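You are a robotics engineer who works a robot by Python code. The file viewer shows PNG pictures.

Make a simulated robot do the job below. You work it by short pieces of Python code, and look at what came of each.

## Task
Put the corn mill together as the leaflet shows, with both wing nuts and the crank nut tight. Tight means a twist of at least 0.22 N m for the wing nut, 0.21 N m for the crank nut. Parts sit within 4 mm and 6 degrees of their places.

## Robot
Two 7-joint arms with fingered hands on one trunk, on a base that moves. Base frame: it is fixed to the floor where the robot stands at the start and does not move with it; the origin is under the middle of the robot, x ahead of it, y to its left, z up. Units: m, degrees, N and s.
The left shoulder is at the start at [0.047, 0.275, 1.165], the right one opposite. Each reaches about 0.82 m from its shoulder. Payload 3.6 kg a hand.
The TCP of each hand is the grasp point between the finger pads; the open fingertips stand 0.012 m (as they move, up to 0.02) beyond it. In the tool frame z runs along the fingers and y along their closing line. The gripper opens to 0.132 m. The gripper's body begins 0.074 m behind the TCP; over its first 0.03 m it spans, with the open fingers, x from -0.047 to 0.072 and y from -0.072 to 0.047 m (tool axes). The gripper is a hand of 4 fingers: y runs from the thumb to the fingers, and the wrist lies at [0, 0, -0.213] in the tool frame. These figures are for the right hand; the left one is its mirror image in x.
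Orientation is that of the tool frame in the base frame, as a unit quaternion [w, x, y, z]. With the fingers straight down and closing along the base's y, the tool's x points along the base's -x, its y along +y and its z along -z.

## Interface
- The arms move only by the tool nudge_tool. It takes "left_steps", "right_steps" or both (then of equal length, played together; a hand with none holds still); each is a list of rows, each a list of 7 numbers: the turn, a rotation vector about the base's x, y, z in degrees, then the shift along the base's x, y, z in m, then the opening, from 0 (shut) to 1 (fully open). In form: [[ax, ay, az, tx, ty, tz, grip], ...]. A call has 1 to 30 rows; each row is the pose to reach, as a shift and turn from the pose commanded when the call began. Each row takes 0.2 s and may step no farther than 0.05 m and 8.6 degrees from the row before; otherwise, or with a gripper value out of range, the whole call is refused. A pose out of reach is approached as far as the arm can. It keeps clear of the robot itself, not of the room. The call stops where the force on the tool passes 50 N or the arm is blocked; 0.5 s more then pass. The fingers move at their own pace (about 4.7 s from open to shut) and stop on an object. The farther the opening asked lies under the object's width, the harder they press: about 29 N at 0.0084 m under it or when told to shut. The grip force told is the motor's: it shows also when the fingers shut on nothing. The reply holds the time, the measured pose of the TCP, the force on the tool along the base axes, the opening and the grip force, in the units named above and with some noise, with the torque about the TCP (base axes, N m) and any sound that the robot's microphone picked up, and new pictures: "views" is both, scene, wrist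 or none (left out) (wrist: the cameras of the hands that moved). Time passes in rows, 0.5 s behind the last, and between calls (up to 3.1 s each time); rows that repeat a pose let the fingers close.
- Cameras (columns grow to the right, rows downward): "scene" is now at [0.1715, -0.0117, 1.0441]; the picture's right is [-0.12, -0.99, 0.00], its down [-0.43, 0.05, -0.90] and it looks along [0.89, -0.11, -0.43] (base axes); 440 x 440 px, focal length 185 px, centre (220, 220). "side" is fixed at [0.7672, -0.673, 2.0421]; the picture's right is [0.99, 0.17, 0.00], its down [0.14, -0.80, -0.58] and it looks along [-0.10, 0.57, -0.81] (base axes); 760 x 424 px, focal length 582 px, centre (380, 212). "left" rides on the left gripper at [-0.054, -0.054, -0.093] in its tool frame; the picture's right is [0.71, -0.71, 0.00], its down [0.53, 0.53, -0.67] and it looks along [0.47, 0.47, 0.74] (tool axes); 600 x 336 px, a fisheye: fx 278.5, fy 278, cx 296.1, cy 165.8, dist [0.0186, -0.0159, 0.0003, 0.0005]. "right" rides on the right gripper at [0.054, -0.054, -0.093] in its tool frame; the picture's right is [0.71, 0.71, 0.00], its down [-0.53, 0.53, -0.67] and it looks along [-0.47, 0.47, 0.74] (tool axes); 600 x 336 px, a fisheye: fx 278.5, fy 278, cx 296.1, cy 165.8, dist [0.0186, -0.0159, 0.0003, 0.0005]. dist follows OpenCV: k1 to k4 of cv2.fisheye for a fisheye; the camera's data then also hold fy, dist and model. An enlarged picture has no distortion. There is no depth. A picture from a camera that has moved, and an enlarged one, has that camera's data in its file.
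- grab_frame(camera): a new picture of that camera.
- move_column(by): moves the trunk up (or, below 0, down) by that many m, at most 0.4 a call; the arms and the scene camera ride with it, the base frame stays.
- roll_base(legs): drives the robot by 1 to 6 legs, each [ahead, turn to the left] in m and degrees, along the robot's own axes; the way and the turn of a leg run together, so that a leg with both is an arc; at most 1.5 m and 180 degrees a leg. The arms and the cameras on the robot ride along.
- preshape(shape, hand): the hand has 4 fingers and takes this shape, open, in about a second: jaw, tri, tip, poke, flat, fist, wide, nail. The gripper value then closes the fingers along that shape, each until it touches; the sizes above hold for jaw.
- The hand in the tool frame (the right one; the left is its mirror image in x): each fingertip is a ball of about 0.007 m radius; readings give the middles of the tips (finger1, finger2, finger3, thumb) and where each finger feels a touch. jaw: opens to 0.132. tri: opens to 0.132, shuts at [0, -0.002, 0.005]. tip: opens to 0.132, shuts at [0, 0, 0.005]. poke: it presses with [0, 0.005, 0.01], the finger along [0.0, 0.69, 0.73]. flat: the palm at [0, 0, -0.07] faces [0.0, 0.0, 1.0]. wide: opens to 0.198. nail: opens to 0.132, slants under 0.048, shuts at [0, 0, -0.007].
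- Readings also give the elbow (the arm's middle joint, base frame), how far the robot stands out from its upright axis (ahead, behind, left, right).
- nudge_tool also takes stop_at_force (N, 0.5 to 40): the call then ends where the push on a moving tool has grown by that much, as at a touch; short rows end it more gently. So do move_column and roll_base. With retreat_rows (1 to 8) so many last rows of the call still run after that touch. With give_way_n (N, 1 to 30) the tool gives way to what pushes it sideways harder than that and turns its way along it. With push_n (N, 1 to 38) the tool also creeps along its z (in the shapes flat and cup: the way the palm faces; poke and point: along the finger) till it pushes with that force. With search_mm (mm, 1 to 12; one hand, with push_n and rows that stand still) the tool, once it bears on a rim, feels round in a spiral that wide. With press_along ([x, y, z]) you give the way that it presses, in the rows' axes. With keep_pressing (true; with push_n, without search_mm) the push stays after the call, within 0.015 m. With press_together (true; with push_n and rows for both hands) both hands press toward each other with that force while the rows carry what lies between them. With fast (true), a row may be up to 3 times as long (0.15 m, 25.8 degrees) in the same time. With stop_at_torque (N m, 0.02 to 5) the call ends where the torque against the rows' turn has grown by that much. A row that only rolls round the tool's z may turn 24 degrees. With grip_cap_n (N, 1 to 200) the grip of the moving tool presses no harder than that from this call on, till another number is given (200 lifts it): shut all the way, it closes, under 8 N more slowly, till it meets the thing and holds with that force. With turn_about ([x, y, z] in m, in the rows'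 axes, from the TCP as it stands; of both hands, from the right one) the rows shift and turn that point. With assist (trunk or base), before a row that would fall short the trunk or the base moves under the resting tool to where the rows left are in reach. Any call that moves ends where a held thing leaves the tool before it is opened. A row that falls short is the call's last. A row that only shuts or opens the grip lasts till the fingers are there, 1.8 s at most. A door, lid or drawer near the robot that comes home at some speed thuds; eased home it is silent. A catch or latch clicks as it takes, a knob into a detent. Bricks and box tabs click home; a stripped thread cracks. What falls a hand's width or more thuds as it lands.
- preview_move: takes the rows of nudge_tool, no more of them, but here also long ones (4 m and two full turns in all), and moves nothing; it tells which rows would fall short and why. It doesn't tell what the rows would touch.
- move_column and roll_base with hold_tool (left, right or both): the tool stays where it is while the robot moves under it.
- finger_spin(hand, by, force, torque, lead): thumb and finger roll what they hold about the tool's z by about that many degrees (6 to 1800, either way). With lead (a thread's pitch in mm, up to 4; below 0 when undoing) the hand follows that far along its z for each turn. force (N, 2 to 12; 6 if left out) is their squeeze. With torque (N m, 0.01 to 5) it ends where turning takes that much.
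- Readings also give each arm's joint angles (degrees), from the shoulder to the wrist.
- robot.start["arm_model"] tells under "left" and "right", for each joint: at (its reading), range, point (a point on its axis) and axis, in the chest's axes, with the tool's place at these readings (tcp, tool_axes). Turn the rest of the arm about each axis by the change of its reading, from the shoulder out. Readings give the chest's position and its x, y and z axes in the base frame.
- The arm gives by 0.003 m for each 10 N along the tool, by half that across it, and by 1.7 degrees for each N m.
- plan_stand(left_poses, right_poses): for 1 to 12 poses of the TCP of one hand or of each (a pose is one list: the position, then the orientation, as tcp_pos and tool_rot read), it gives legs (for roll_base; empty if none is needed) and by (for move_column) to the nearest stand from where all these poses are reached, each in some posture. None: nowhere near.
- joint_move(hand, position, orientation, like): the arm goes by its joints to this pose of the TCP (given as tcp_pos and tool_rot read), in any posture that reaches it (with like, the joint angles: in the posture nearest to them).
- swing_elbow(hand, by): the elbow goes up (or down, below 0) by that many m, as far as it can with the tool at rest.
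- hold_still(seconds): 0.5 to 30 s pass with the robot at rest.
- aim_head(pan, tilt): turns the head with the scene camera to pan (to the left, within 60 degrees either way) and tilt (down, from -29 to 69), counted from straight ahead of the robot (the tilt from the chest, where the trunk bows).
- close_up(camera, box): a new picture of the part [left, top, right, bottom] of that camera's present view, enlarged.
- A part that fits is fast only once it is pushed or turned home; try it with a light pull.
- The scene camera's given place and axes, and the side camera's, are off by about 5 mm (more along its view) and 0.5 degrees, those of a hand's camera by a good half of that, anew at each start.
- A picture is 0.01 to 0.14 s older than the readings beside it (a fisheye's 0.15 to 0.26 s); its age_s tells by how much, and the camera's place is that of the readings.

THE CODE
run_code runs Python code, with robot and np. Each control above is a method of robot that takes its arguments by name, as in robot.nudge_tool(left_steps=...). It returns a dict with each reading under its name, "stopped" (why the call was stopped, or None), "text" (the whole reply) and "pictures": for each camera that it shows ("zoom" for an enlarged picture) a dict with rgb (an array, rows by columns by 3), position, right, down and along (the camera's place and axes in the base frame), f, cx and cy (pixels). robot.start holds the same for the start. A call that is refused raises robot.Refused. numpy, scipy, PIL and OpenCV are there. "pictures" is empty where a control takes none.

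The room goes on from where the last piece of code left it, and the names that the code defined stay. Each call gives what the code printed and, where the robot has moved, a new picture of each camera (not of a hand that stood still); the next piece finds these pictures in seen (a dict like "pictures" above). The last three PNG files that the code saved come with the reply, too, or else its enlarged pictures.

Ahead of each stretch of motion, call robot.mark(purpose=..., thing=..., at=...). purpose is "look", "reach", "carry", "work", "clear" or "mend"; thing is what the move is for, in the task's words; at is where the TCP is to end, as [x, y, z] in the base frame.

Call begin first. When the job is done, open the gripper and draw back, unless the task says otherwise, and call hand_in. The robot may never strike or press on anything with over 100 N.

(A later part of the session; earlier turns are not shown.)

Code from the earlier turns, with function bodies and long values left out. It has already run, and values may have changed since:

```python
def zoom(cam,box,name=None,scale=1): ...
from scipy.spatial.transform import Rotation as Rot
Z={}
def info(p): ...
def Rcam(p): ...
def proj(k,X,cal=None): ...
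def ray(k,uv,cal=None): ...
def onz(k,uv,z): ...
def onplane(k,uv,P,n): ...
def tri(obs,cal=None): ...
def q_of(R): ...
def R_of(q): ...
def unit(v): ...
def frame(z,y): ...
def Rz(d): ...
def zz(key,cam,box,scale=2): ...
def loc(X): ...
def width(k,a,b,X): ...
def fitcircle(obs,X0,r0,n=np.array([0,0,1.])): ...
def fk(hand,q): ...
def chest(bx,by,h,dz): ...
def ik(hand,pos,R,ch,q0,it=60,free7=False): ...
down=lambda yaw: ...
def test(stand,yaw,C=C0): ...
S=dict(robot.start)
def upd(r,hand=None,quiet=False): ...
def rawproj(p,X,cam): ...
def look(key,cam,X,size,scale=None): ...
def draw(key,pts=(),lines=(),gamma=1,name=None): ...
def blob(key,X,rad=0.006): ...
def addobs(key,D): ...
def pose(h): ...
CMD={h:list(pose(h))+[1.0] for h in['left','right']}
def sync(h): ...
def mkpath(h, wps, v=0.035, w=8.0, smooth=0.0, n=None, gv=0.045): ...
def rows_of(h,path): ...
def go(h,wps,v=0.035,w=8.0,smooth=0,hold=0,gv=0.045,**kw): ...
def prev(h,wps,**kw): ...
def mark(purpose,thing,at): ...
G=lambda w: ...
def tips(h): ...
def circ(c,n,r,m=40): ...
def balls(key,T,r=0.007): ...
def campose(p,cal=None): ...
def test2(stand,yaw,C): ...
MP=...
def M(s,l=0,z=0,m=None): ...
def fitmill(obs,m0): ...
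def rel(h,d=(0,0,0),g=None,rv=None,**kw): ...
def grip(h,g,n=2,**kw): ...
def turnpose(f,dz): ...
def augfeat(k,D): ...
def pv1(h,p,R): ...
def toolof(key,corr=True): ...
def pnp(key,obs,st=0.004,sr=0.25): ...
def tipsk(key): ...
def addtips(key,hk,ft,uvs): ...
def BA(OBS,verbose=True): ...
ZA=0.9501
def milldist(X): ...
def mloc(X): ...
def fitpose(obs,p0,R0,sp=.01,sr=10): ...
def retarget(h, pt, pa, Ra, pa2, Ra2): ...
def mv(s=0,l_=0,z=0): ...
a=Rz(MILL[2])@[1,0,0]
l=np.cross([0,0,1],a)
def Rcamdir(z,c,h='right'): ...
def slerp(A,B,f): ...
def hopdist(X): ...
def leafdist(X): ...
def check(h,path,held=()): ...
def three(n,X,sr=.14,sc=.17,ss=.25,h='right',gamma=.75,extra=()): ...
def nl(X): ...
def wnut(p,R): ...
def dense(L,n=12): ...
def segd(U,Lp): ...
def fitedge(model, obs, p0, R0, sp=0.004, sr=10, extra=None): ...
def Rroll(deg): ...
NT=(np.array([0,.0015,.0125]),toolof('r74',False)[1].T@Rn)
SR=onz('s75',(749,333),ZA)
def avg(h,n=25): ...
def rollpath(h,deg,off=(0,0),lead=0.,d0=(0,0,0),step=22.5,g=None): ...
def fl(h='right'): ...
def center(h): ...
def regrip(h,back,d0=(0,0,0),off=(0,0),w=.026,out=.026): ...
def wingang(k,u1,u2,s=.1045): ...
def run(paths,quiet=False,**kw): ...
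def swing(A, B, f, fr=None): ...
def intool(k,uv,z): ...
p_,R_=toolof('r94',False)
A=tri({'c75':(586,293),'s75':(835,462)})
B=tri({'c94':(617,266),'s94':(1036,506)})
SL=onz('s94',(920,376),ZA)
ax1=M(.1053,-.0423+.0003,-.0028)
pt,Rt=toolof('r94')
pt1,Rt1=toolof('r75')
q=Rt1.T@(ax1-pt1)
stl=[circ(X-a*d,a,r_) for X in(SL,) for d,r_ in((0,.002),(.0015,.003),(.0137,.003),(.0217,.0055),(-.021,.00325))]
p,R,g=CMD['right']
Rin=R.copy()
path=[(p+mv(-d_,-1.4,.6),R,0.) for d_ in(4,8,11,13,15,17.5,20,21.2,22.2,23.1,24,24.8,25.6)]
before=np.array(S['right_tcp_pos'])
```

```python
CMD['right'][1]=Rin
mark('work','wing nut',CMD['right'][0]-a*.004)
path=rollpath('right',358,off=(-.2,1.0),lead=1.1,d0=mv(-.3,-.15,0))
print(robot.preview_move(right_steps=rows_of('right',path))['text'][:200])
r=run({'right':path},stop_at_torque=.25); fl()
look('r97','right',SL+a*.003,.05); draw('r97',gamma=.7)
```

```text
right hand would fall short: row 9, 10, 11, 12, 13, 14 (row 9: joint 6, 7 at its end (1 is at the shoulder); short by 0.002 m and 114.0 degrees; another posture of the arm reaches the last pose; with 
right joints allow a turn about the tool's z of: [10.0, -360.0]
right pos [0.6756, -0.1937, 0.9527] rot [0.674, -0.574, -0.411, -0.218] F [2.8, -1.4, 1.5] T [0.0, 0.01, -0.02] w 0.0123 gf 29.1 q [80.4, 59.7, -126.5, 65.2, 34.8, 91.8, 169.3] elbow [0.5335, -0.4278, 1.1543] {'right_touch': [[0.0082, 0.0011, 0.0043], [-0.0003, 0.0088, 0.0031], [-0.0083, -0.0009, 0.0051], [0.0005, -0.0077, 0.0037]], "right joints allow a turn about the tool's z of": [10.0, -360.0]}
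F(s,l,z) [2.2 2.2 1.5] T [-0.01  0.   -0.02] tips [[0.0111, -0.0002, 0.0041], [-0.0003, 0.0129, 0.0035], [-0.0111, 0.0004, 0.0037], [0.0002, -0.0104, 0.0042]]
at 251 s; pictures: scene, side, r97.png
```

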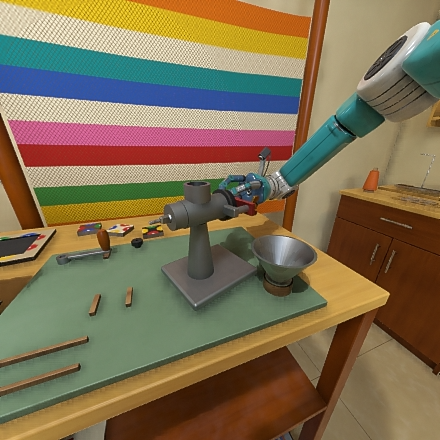

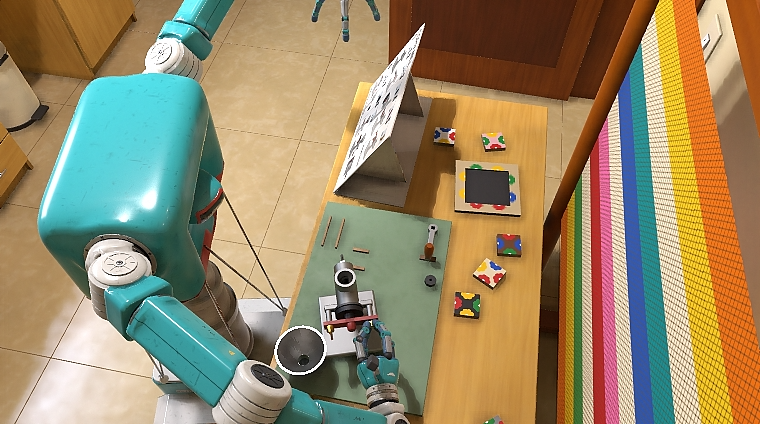

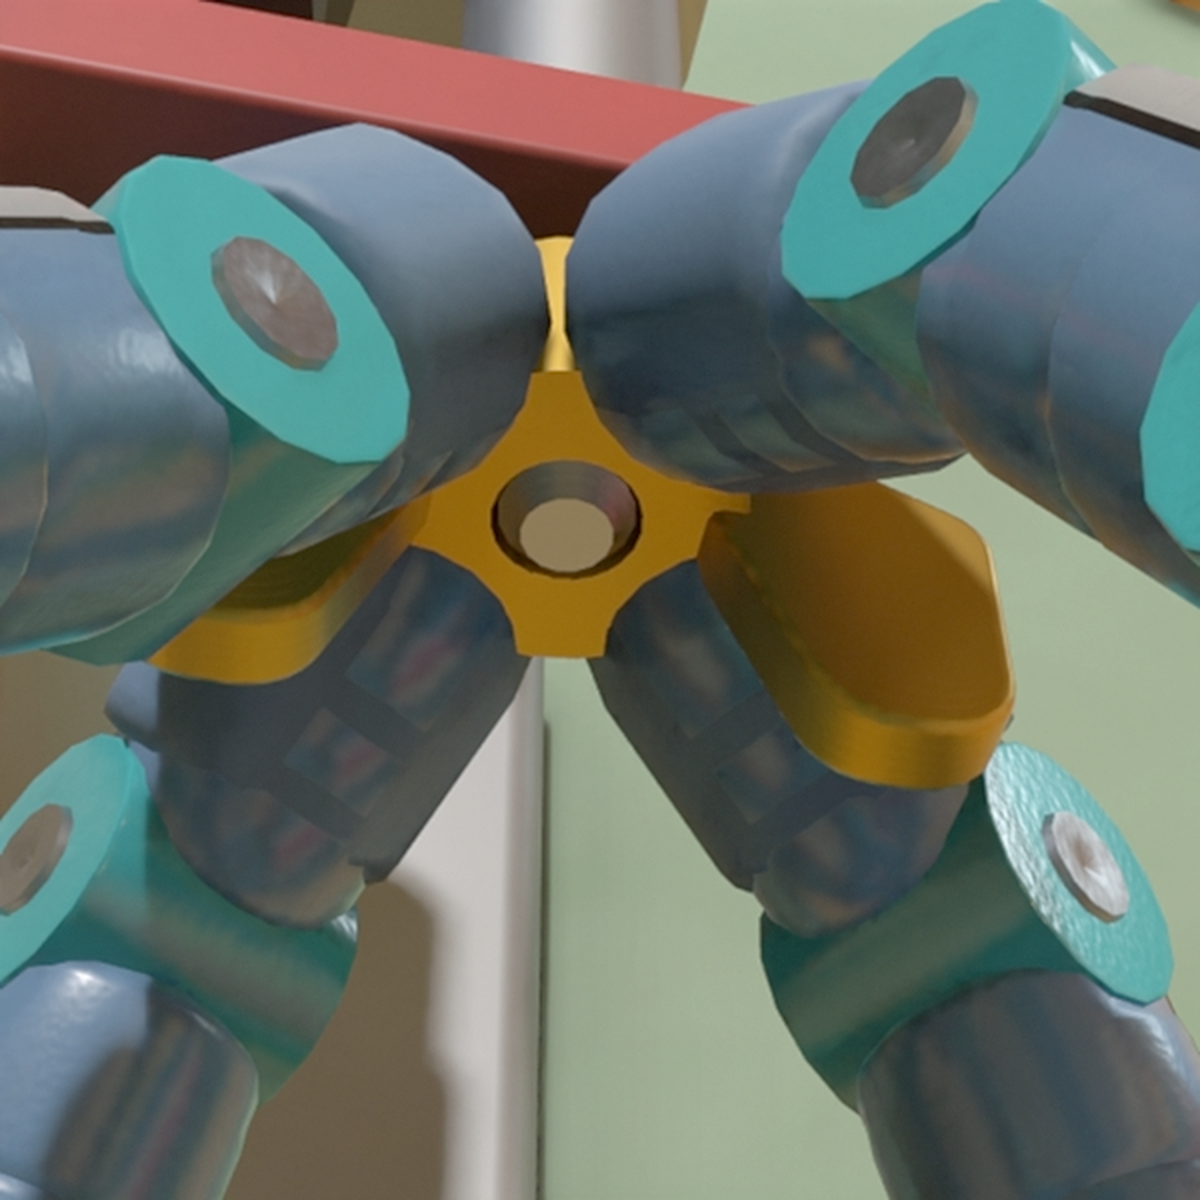

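```python
def stroke(h,deg,d0,off,lead=1.0,tq=.2,step=22.5,back=None,**kw):
    if not regrip(h,back or deg,d0=d0,off=off,**kw): return None
    fl(h); F=np.array(S[h+'_ft_force']); z=CMD[h][1][:,2]
    corr=(F-z*(F@z))*.00008+z*(F@z)*.00012
    r=run({h:rollpath(h,deg,off=center(h)*.6,lead=lead,d0=corr,step=step)},stop_at_torque=tq); fl(h); return r
r=stroke('right',358,mv(1.9,.2,.2),(0,.6))
look('r98','right',SL+a*.003,.05); draw('r98',gamma=.7)
```

```text
right joints allow a turn about the tool's z of: [360.0, -30.0]
right pos [0.6739, -0.1931, 0.9532] rot [0.677, -0.58, -0.404, -0.206] F [-2.1, 1.8, 1.0] T [0.0, -0.02, -0.02] w 0.0119 gf 29.0 q [42.4, 58.4, -48.6, 65.2, -15.1, 86.1, -156.4] elbow [0.4739, -0.4723, 1.0319] {'right_mean force': [-0.51, 0.39, 0.26], 'right_touch': [[0.0066, 0.0005, 0.0043], [-0.0007, 0.0108, 0.0054], [-0.0079, 0.0007, 0.0036], [-0.0001, -0.0056, 0.0039]], "right joints allow a turn about the tool's z of": [360.0, -30.0]}
tips [[0.0111, -0.0005, 0.0044], [-0.0001, 0.0125, 0.0052], [-0.011, 0.0003, 0.0045], [-0.0006, -0.0097, 0.0042]]
F(s,l,z) [-2.4 -1.4  1. ] T [ 0.02 -0.01 -0.02] tips [[0.0111, -0.0005, 0.0044], [-0.0001, 0.0125, 0.0052], [-0.011, 0.0003, 0.0045], [-0.0006, -0.0097, 0.0042]]
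right joints allow a turn about the tool's z of: [10.0, -360.0]
right pos [0.6747, -0.1924, 0.9518] rot [0.674, -0.574, -0.412, -0.216] F [-4.2, 2.0, 1.7] T [-0.03, -0.02, -0.01] w 0.0116 gf 28.9 q [81.7, 58.7, -129.5, 64.9, 36.6, 92.7, 168.3] elbow [0.5352, -0.425, 1.1567] {'right_touch': [[0.0065, 0.0014, 0.004], [0.0003, 0.0084, 0.0048], [-0.0077, 0.0, 0.0032], [0.0006, -0.0055, 0.0043]], "right joints allow a turn about the tool's z of": [10.0, -360.0]}
F(s,l,z) [-3.2 -3.4  1.7] T [ 0.01 -0.03 -0.01] tips [[0.0111, -0.0005, 0.0044], [-0.0008, 0.0129, 0.0046], [-0.011, 0.0003, 0.0045], [-0.0006, -0.0097, 0.0042]]
at 263 s; pictures: scene, side, r98.png
```

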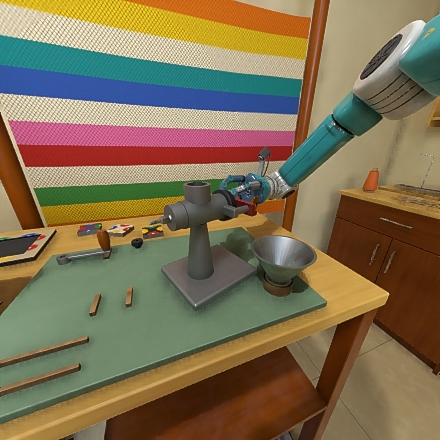

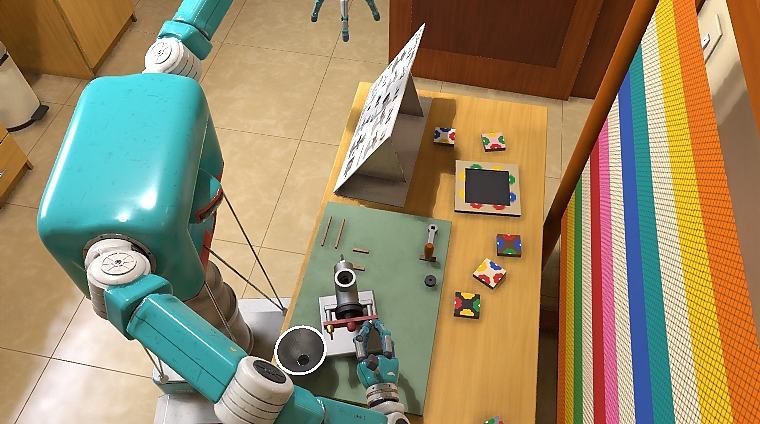

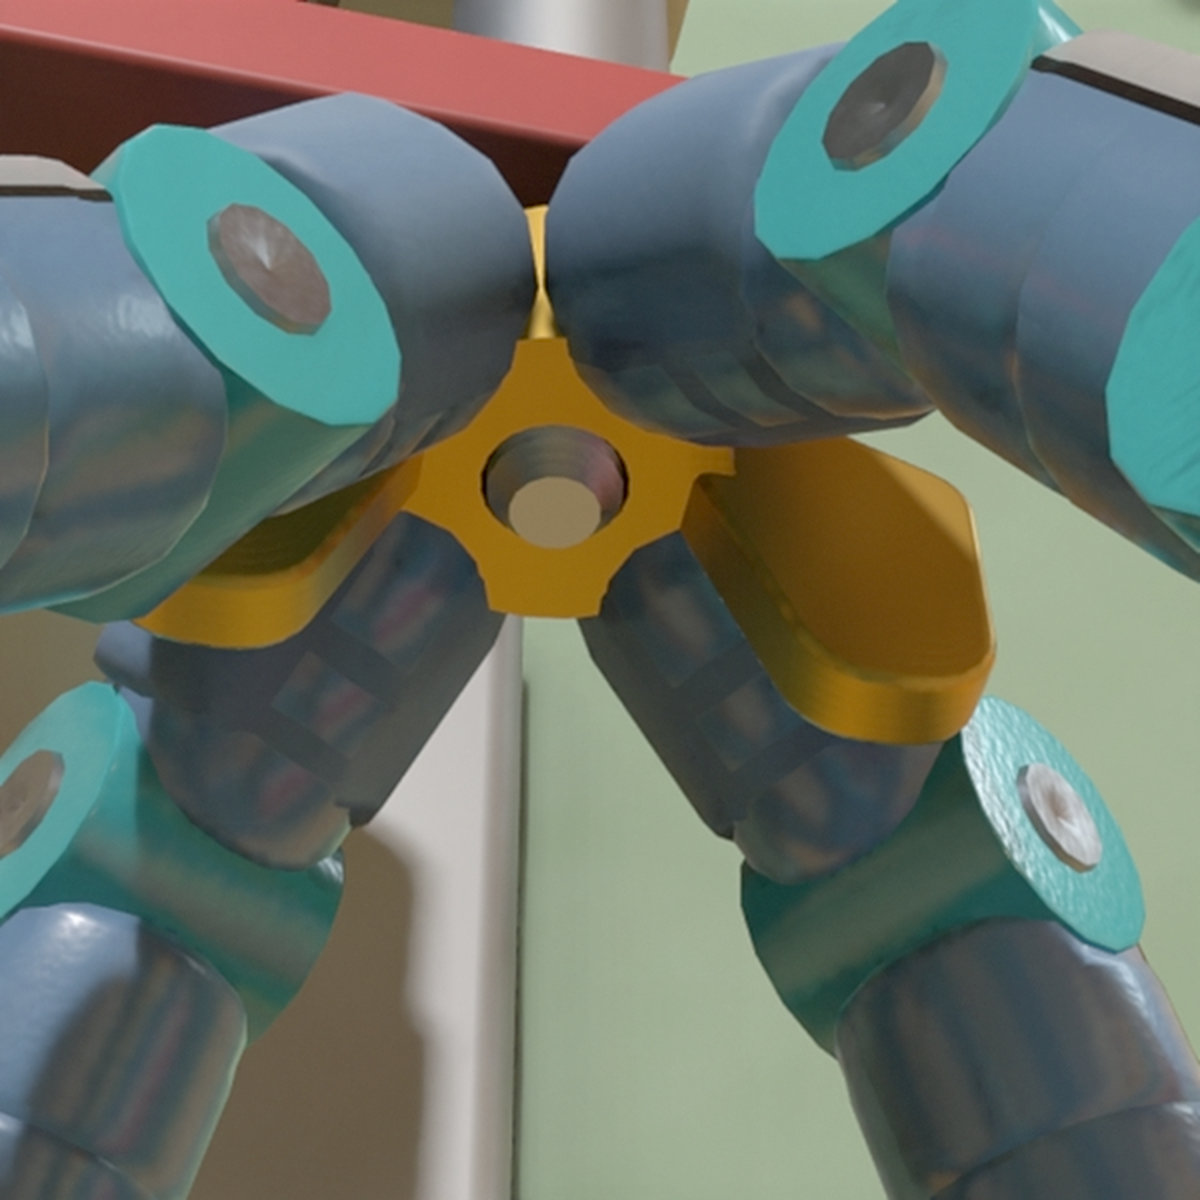

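```python
r=stroke('right',358,mv(.6,-.6,.3),(0,0))
if r and not r['stopped']:
    F=np.array([a,l,[0,0,1]])@S['right_ft_force']
    r=stroke('right',358,mv(.3,F[1]*.15,F[2]*.15),(0,0))
look('r99','right',SL+a*.003,.05); draw('r99',gamma=.7)
```

```text
stopped in row 2 (right hand): the force on the tool changed by as much as was asked; the commanded pose now lies on the row's line, as far along as the tool got
at 270 s; pictures: scene, right, side, r99.png
```

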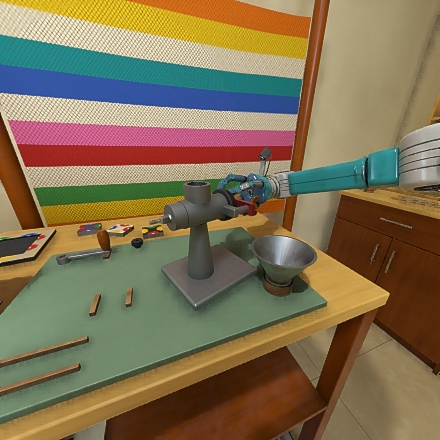

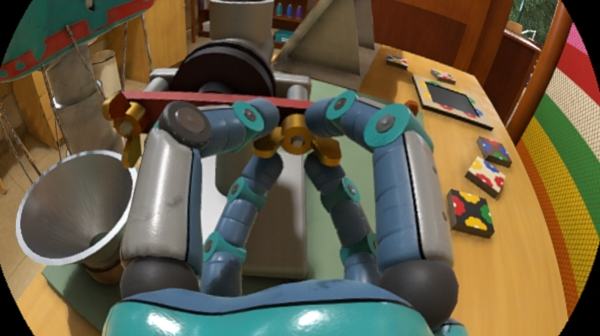

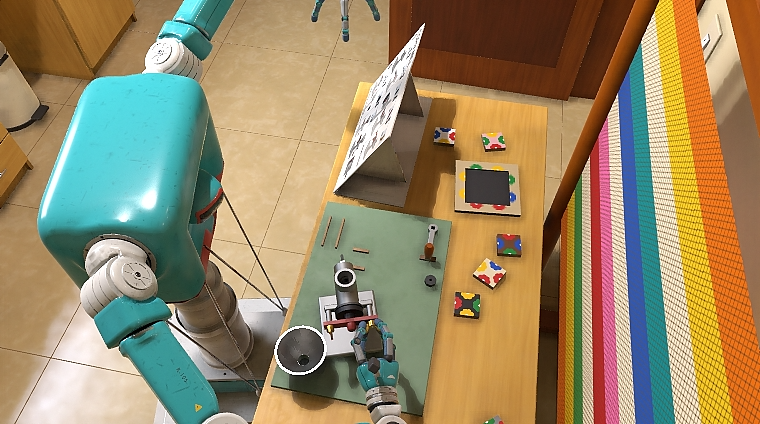

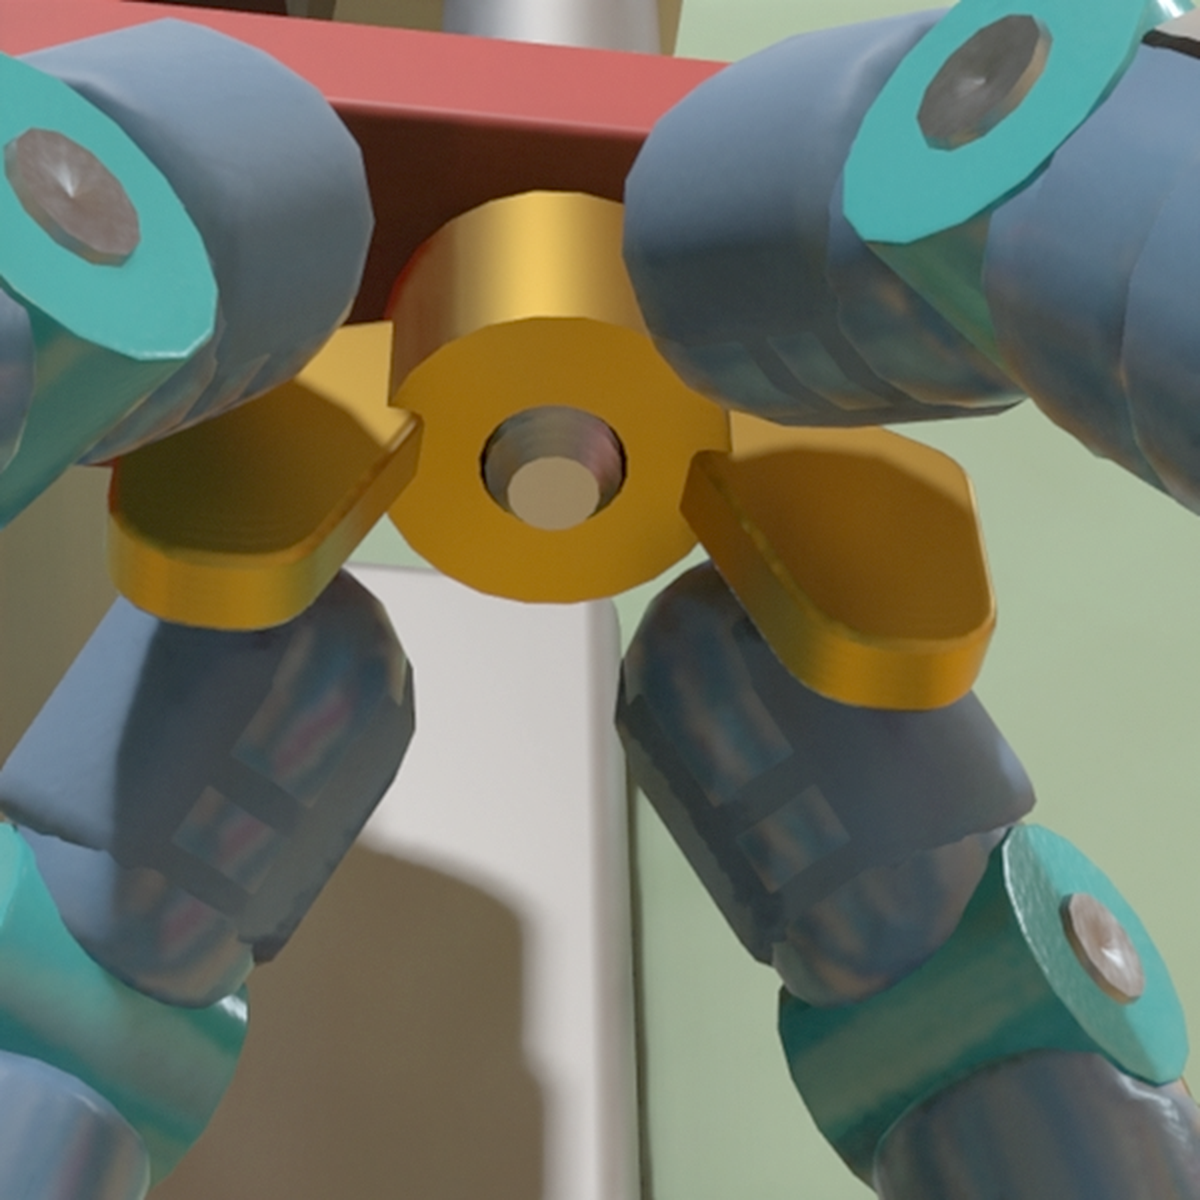

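```python
print(S.get('right_touch'),S['right_ft_force'],S['right_tcp_pos'],S['right_fingertips']); print([intool('r99',(554,462),z) for z in(.003,.005,.007)],intool('r98',(555,482),.003),intool('r84',(562,468),.003))
p,R,g=CMD['right']; R=Rot.from_rotvec(np.cross(R[:,2],Rin[:,2])).as_matrix()@R; R=Rot.from_rotvec(-a*np.radians(3)).as_matrix()@R
r=run({'right':[(p+mv(.3,1.6,0),R,g),(p+mv(-1.5,1.7,0),R,g),(p+mv(-2.8,1.7,0),R,g)]},stop_at_force=4)
look('r99','right',SL+a*.003,.05); draw('r99',gamma=.7)
```

```text
[[0.0065, 0.0014, 0.004], [0.0003, 0.0084, 0.0048], [-0.0077, 0.0, 0.0032], [0.0006, -0.0055, 0.0043]] [-0.4, 0.3, 0.6] [0.6753, -0.1968, 0.9513] [[0.0198, -0.0006, 0.0054], [0.0003, 0.0218, 0.0073], [-0.0203, 0.0001, 0.005], [-0.0002, -0.0198, 0.0064]]
[array([ 3.55, -0.79,  3.  ]), array([2.5 , 0.27, 5.  ]), array([1.44, 1.33, 7.  ])] [-0.82  2.28  3.  ] [-0.18  0.45  3.  ]
right joints allow a turn about the tool's z of: [360.0, -30.0]
right pos [0.6761, -0.1953, 0.9522] rot [0.681, -0.592, -0.389, -0.185] F [0.1, 0.1, -0.5] T [0.05, -0.02, -0.01] w 0.0233 gf 0.1 q [44.2, 59.1, -51.9, 64.5, -13.2, 86.2, -154.6] elbow [0.4767, -0.4728, 1.0405] {"right joints allow a turn about the tool's z of": [360.0, -30.0]}
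at 271 s; pictures: scene, side, r99.png
```

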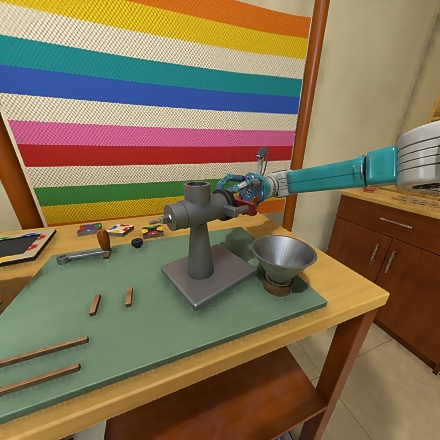

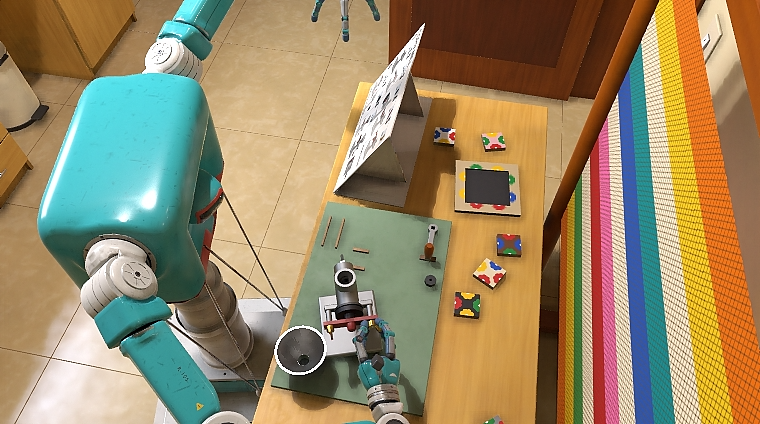

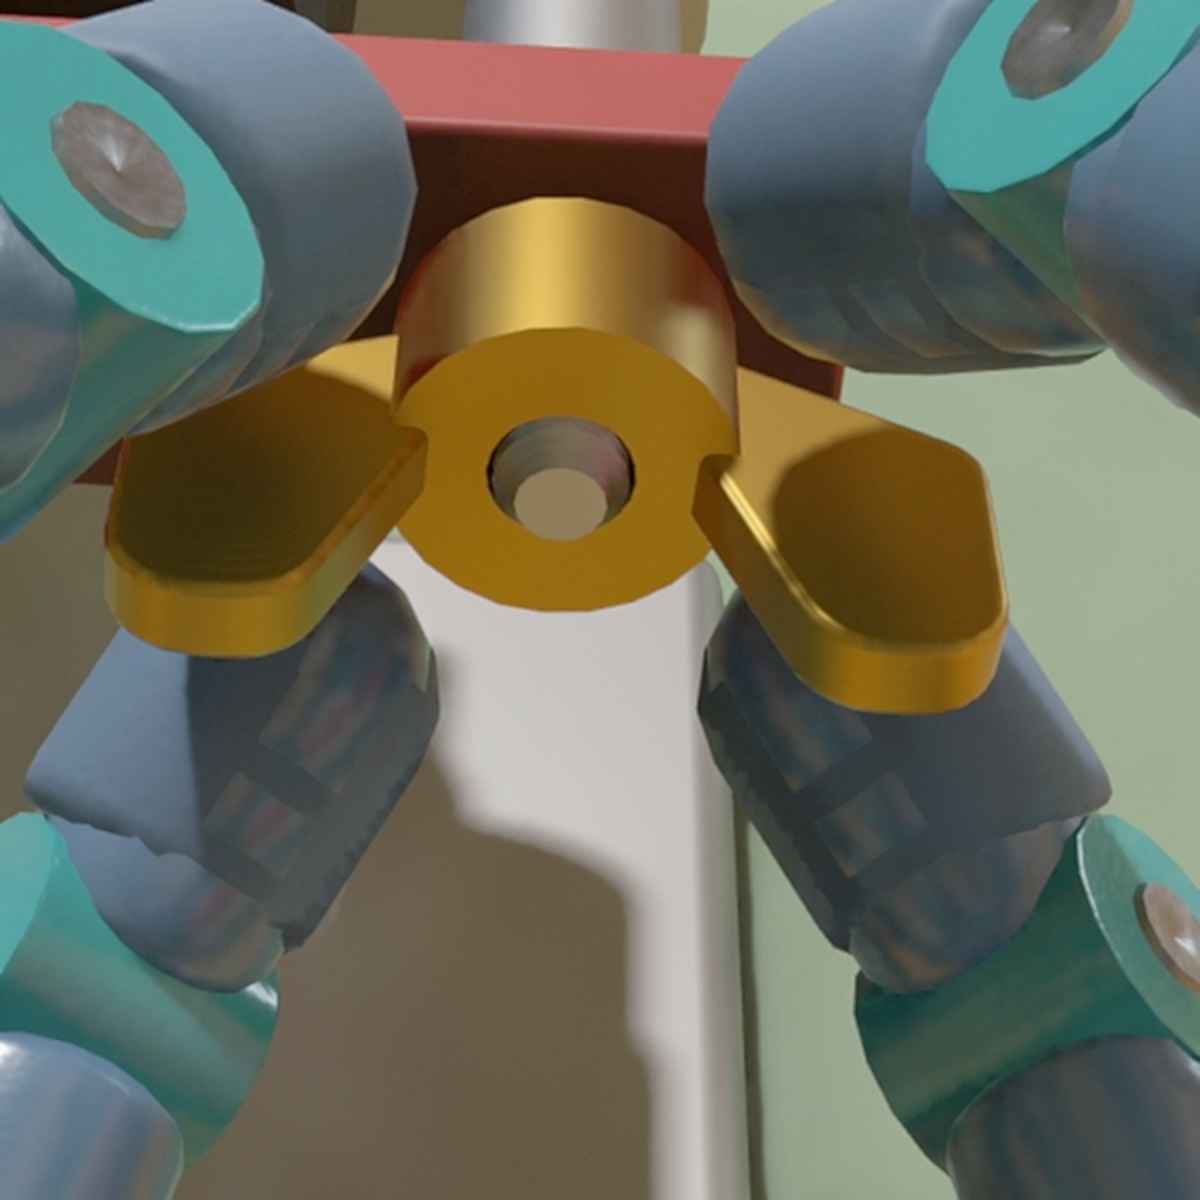

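```python
print(intool('r99',(561,473),.003))
grip('right',0,1); fl()
def turn(h,deg,lead=1.0,tq=.2,step=22.5):
    F=np.array(S[h+'_ft_force']); z=CMD[h][1][:,2]
    corr=(F-z*(F@z))*.00008+z*(F@z)*.00012
    r=run({h:rollpath(h,deg,off=center(h)*.6,lead=lead,d0=corr,step=step)},stop_at_torque=tq); fl(h); return r
r=turn('right',355)
look('r100','right',SL+a*.003,.05); draw('r100',gamma=.7)
```

```text
[ 0.76 -0.8   3.  ]
right joints allow a turn about the tool's z of: [360.0, -30.0]
right pos [0.6756, -0.1933, 0.9537] rot [0.681, -0.592, -0.39, -0.186] F [-2.0, 2.1, -0.5] T [-0.01, -0.01, 0.01] w 0.0115 gf 28.8 q [44.1, 59.1, -51.9, 64.6, -13.2, 86.0, -154.7] elbow [0.4771, -0.4753, 1.0376] {'right_mean force': [-0.68, 0.46, 0.14], 'right_touch': [[0.0066, 0.0018, 0.0033], [0.0002, 0.0094, 0.0047], [-0.0085, -0.0007, 0.0044], [-0.0001, -0.007, 0.0038]], "right joints allow a turn about the tool's z of": [360.0, -30.0]}
tips [[0.0106, -0.0006, 0.0036], [0.0, 0.0123, 0.0047], [-0.0115, 0.0002, 0.0041], [0.0002, -0.0105, 0.0042]]
F(s,l,z) [-2.6 -1.3 -0.5] T [ 0.01 -0.01  0.01] tips [[0.0106, -0.0006, 0.0036], [0.0, 0.0123, 0.0047], [-0.0115, 0.0002, 0.0041], [0.0002, -0.0105, 0.0042]]
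right joints allow a turn about the tool's z of: [10.0, -360.0]
right pos [0.6762, -0.1928, 0.9521] rot [0.674, -0.574, -0.412, -0.214] F [-3.6, 0.4, 0.9] T [-0.04, -0.05, 0.02] w 0.0115 gf 28.8 q [81.8, 58.5, -129.6, 64.5, 36.8, 93.0, 168.6] elbow [0.5353, -0.4211, 1.1545] {'right_touch': [[0.0071, 0.0009, 0.0039], [-0.0005, 0.008, 0.005], [-0.0078, -0.0009, 0.0041], [0.0001, -0.0069, 0.0045]], "right joints allow a turn about the tool's z of": [10.0, -360.0]}
F(s,l,z) [-1.5 -3.3  0.9] T [ 0.04 -0.05  0.02] tips [[0.0106, -0.0006, 0.0036], [-0.0004, 0.0111, 0.0051], [-0.0115, 0.0002, 0.0041], [-0.0005, -0.0106, 0.0043]]
at 276 s; pictures: scene, right, side, r100.png
```

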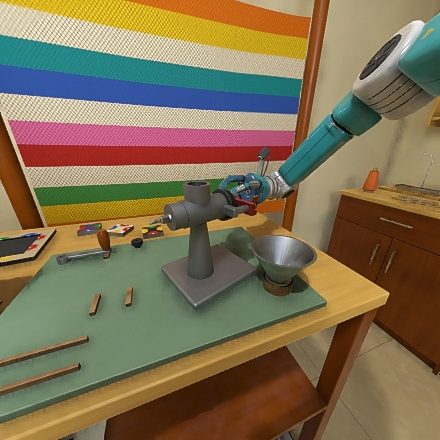

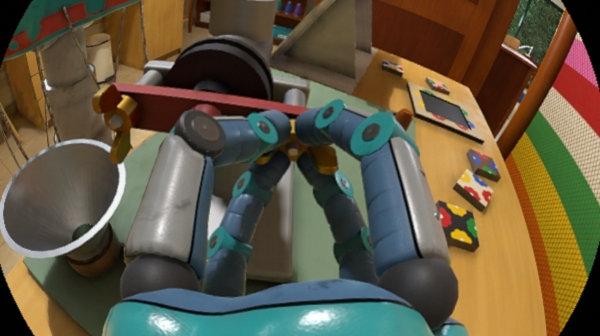

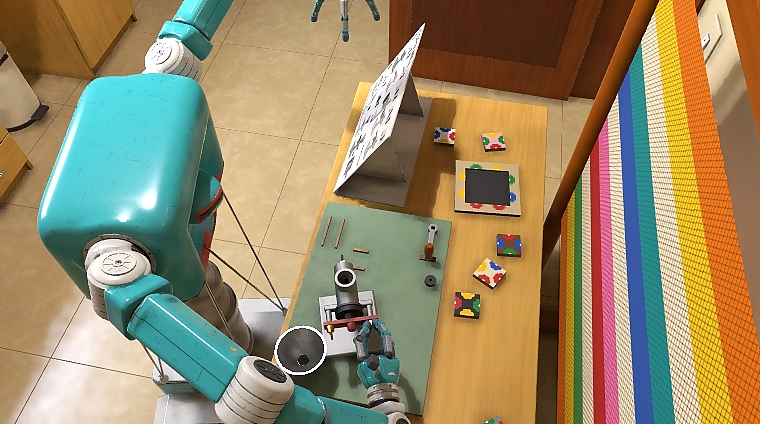

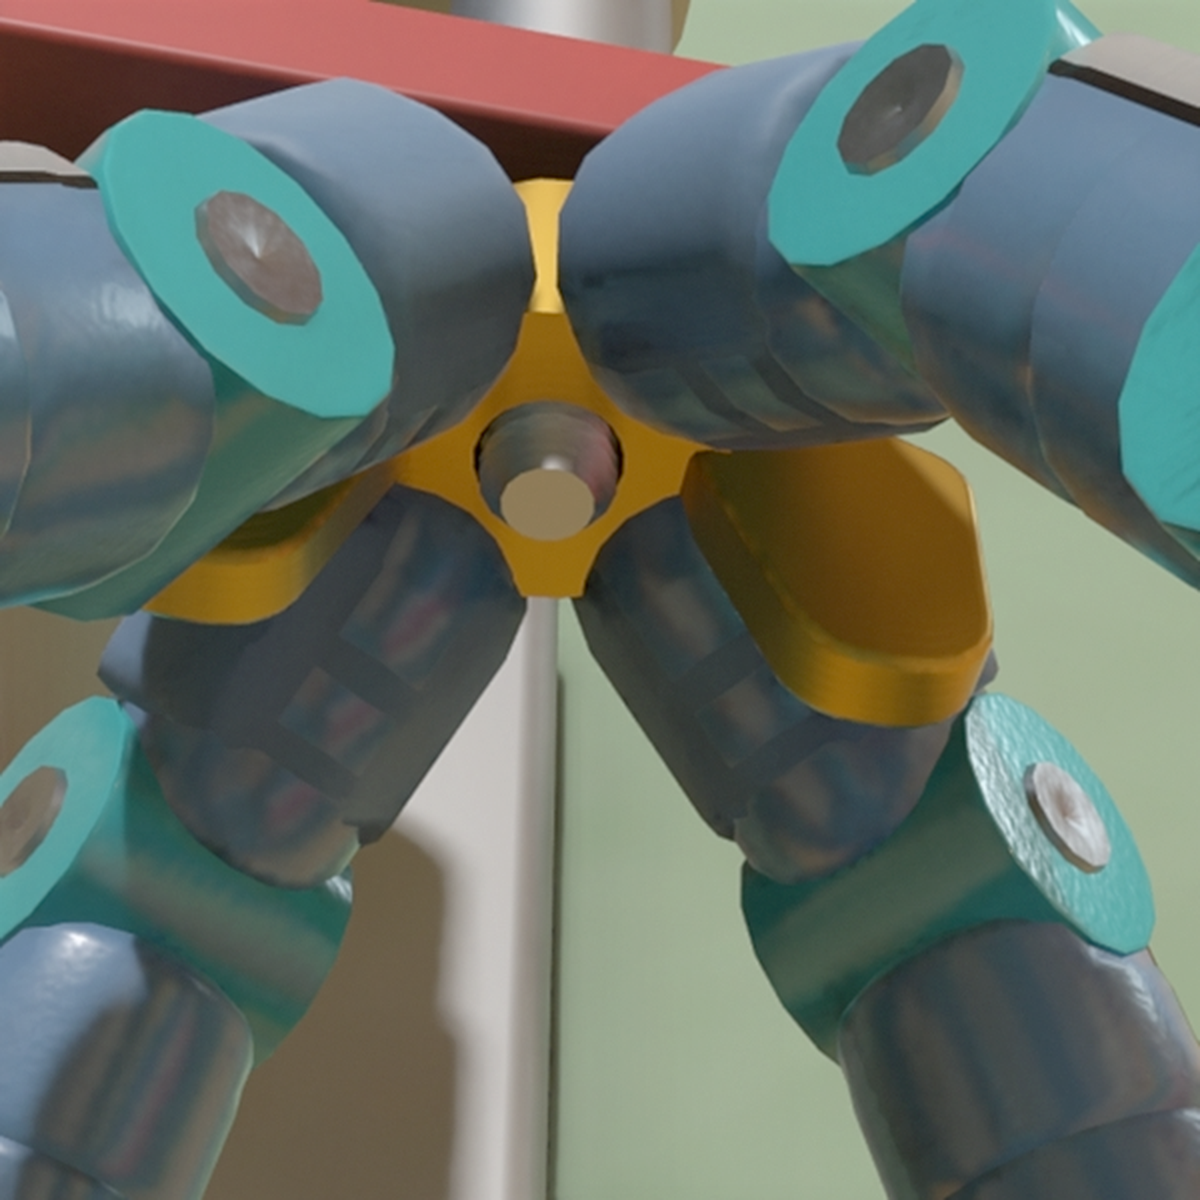

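```python
r=stroke('right',358,mv(0,.2,0),(0,0),w=.025)
look('r101','right',SL+a*.003,.05); draw('r101',gamma=.7)
```

```text
stopped in row 2 (right hand): the force on the tool changed by as much as was asked; the commanded pose now lies on the row's line, as far along as the tool got
at 283 s; pictures: scene, right, side, r101.png
```

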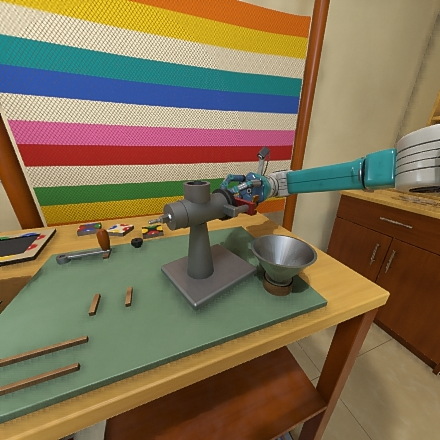

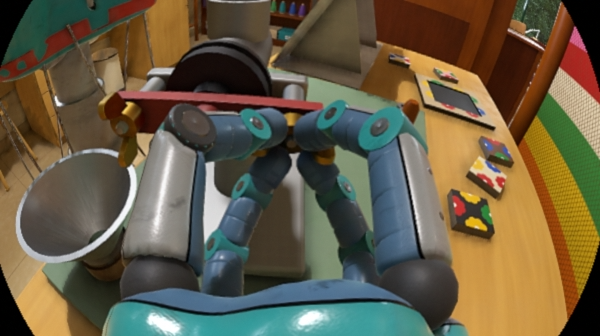

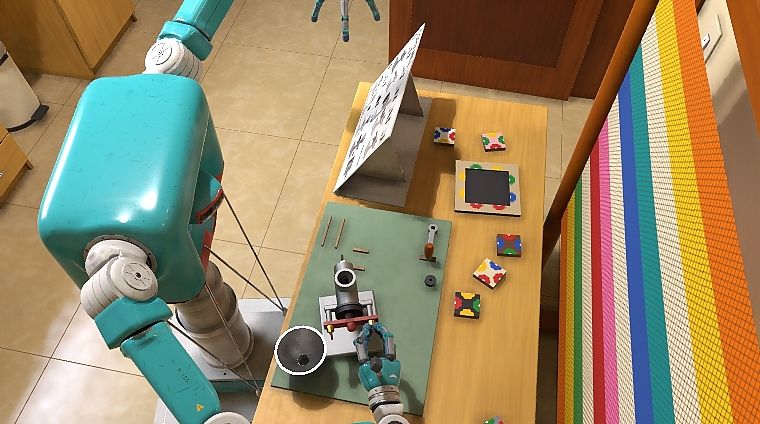

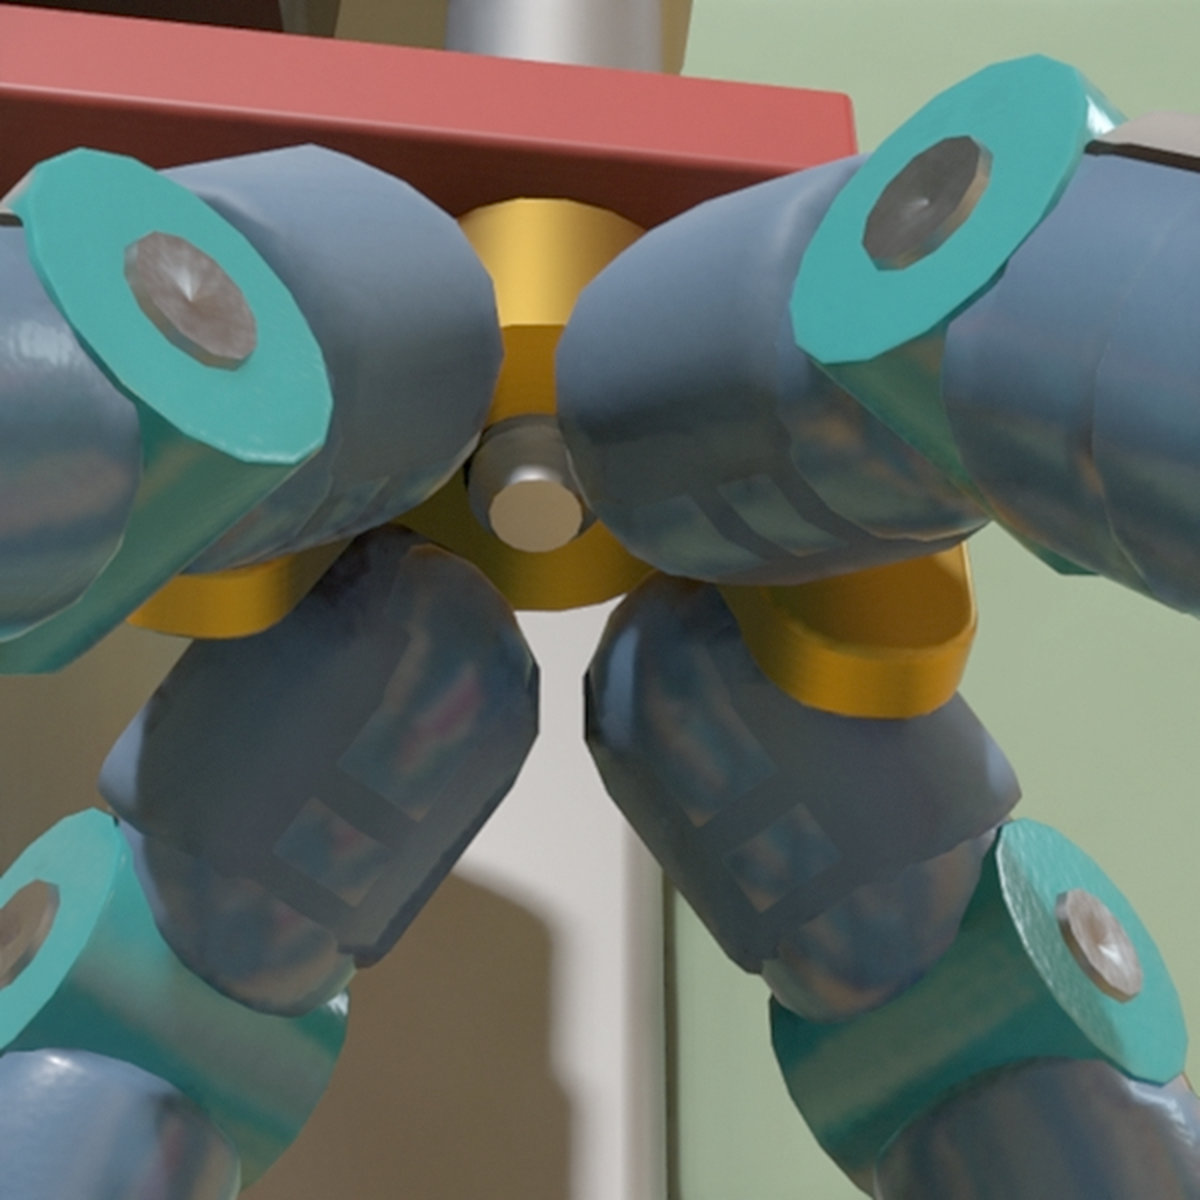

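```python
print([x for x in S['text'].split('\n') if x.startswith('right') or 'stop' in x])
print([intool('r101',(535,472),z) for z in(.003,.009,.012)],intool('r100',(549,459),.003))
grip('right',G(.025),1)
look('r102','right',SL+a*.003,.05); draw('r102',gamma=.7)
```

```text
['right_tcp_pos: [0.6773, -0.1975, 0.951]', 'right_tool_rot: [0.677, -0.581, -0.404, -0.202]', 'right_ft_force: [1.4, -2.1, -0.3]', 'right_ft_torque: [-0.01, 0.01, -0.02]', 'right_width: 0.0205', 'right_gripper_force: 6.7', 'right_shape: jaw', 'right_fingertips: [[0.0092, -0.0003, 0.0019], [0.0004, 0.0108, 0.0027], [-0.011, -0.0001, 0.0021], [0.0002, -0.0119, 0.0031]]', 'right_touch: [[0.0079, 0.0014, 0.0072], [0.0037, 0.0093, 0.0031], [-0.0081, -0.0007, 0.0076], [-0.0031, -0.0086, 0.0042]]', 'right_joint angles: [43.2, 57.9, -48.8, 63.3, -15.5, 87.5, -156.0]', 'right_elbow: [0.477, -0.4693, 1.0337]', "right joints allow a turn about the tool's z of: [360.0, -30.0]", "stopped in row 2 (right hand): the force on the tool changed by as much as was asked; the commanded pose now lies on the row's line, as far along as the tool got"]
[array([ 2.09, -3.01,  3.  ]), array([-1.16,  0.04,  9.  ]), array([-2.79,  1.56, 12.  ])] [-0.24  0.39  3.  ]
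right joints allow a turn about the tool's z of: [360.0, -30.0]
right pos [0.6776, -0.1951, 0.9532] rot [0.677, -0.58, -0.405, -0.201] F [0.1, -1.5, -0.3] T [0.0, 0.01, 0.0] w 0.024 gf 0.0 q [43.2, 57.9, -48.8, 63.5, -15.5, 87.5, -156.0] elbow [0.477, -0.4693, 1.0337] {'right_mean force': [0.41, -2.12, -1.01], 'right_touch': [None, [0.0053, 0.0103, 0.0036], [-0.0082, -0.0006, 0.0071], None], "right joints allow a turn about the tool's z of": [360.0, -30.0]}
tips [[0.0123, 0.0002, 0.0021], [0.0001, 0.0123, 0.0036], [-0.0127, 0.0001, 0.0014], [-0.0003, -0.0139, 0.0027]]
at 284 s; pictures: scene, right, side, r102.png
```

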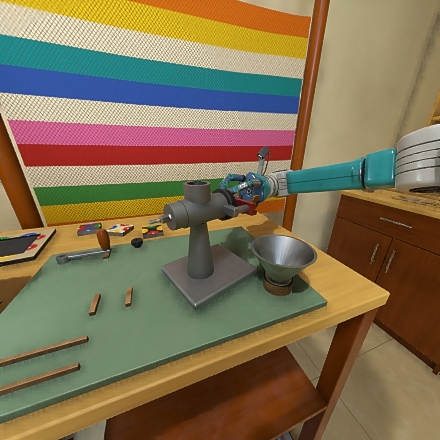

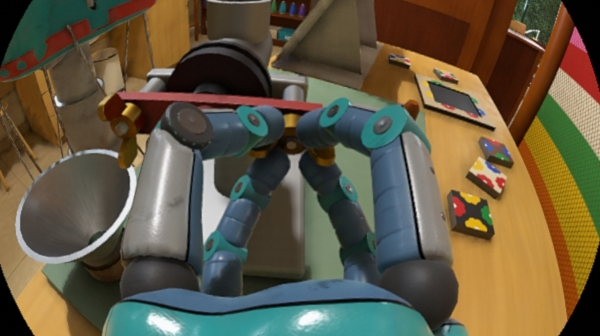

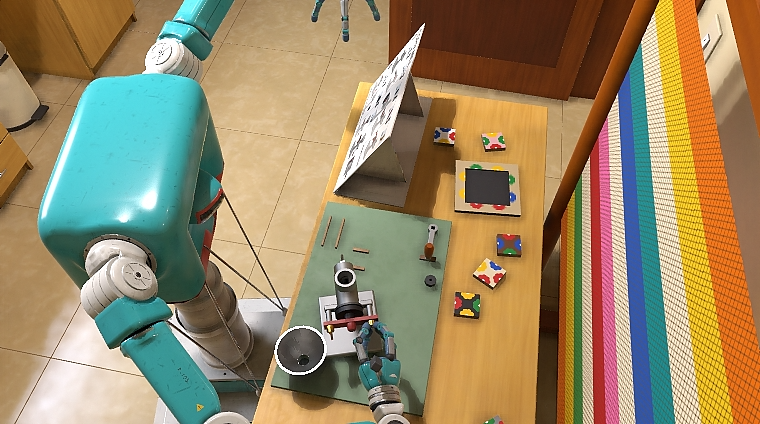

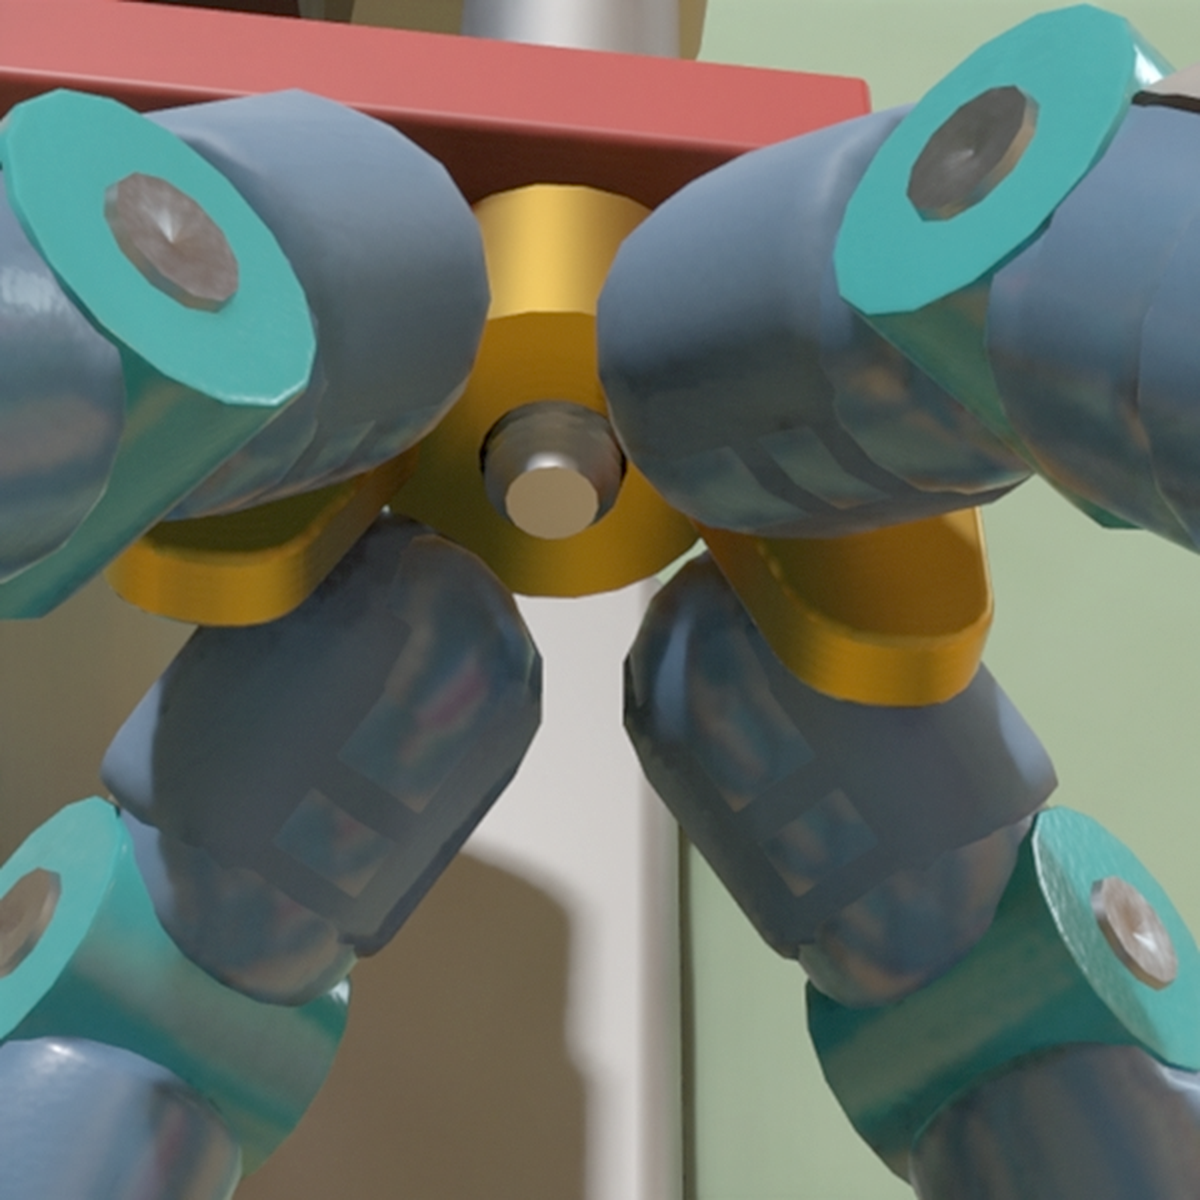

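```python
p,R,g=CMD['right']; R=Rot.from_rotvec(np.cross(R[:,2],Rin[:,2])).as_matrix()@R; R=Rot.from_rotvec(-a*np.radians(3)).as_matrix()@R
mark('mend','wing nut',p+mv(-5,0,0))
r=run({'right':[(p+mv(2.5,-.4,0),R,G(.0285))]*2}); print(S['right_fingertips'])
look('r102','right',SL+a*.003,.06); draw('r102',gamma=.7); look('s102','side',M(.1,.02,0),.2); draw('s102',gamma=.7)
```

```text
right joints allow a turn about the tool's z of: [360.0, -30.0]
right pos [0.6776, -0.1993, 0.9514] rot [0.682, -0.591, -0.388, -0.186] F [-0.8, -0.7, 0.0] T [-0.03, -0.02, 0.0] w 0.029 gf 0.2 q [43.2, 58.2, -49.2, 63.3, -14.9, 87.6, -153.5] elbow [0.4746, -0.4725, 1.032] {"right joints allow a turn about the tool's z of": [360.0, -30.0]}
[[0.016, 0.0001, 0.0033], [0.0001, 0.0167, 0.0031], [-0.0164, -0.0006, 0.0029], [-0.0001, -0.0185, 0.0041]]
at 285 s; pictures: scene, right, side, r102.png, s102.png
```

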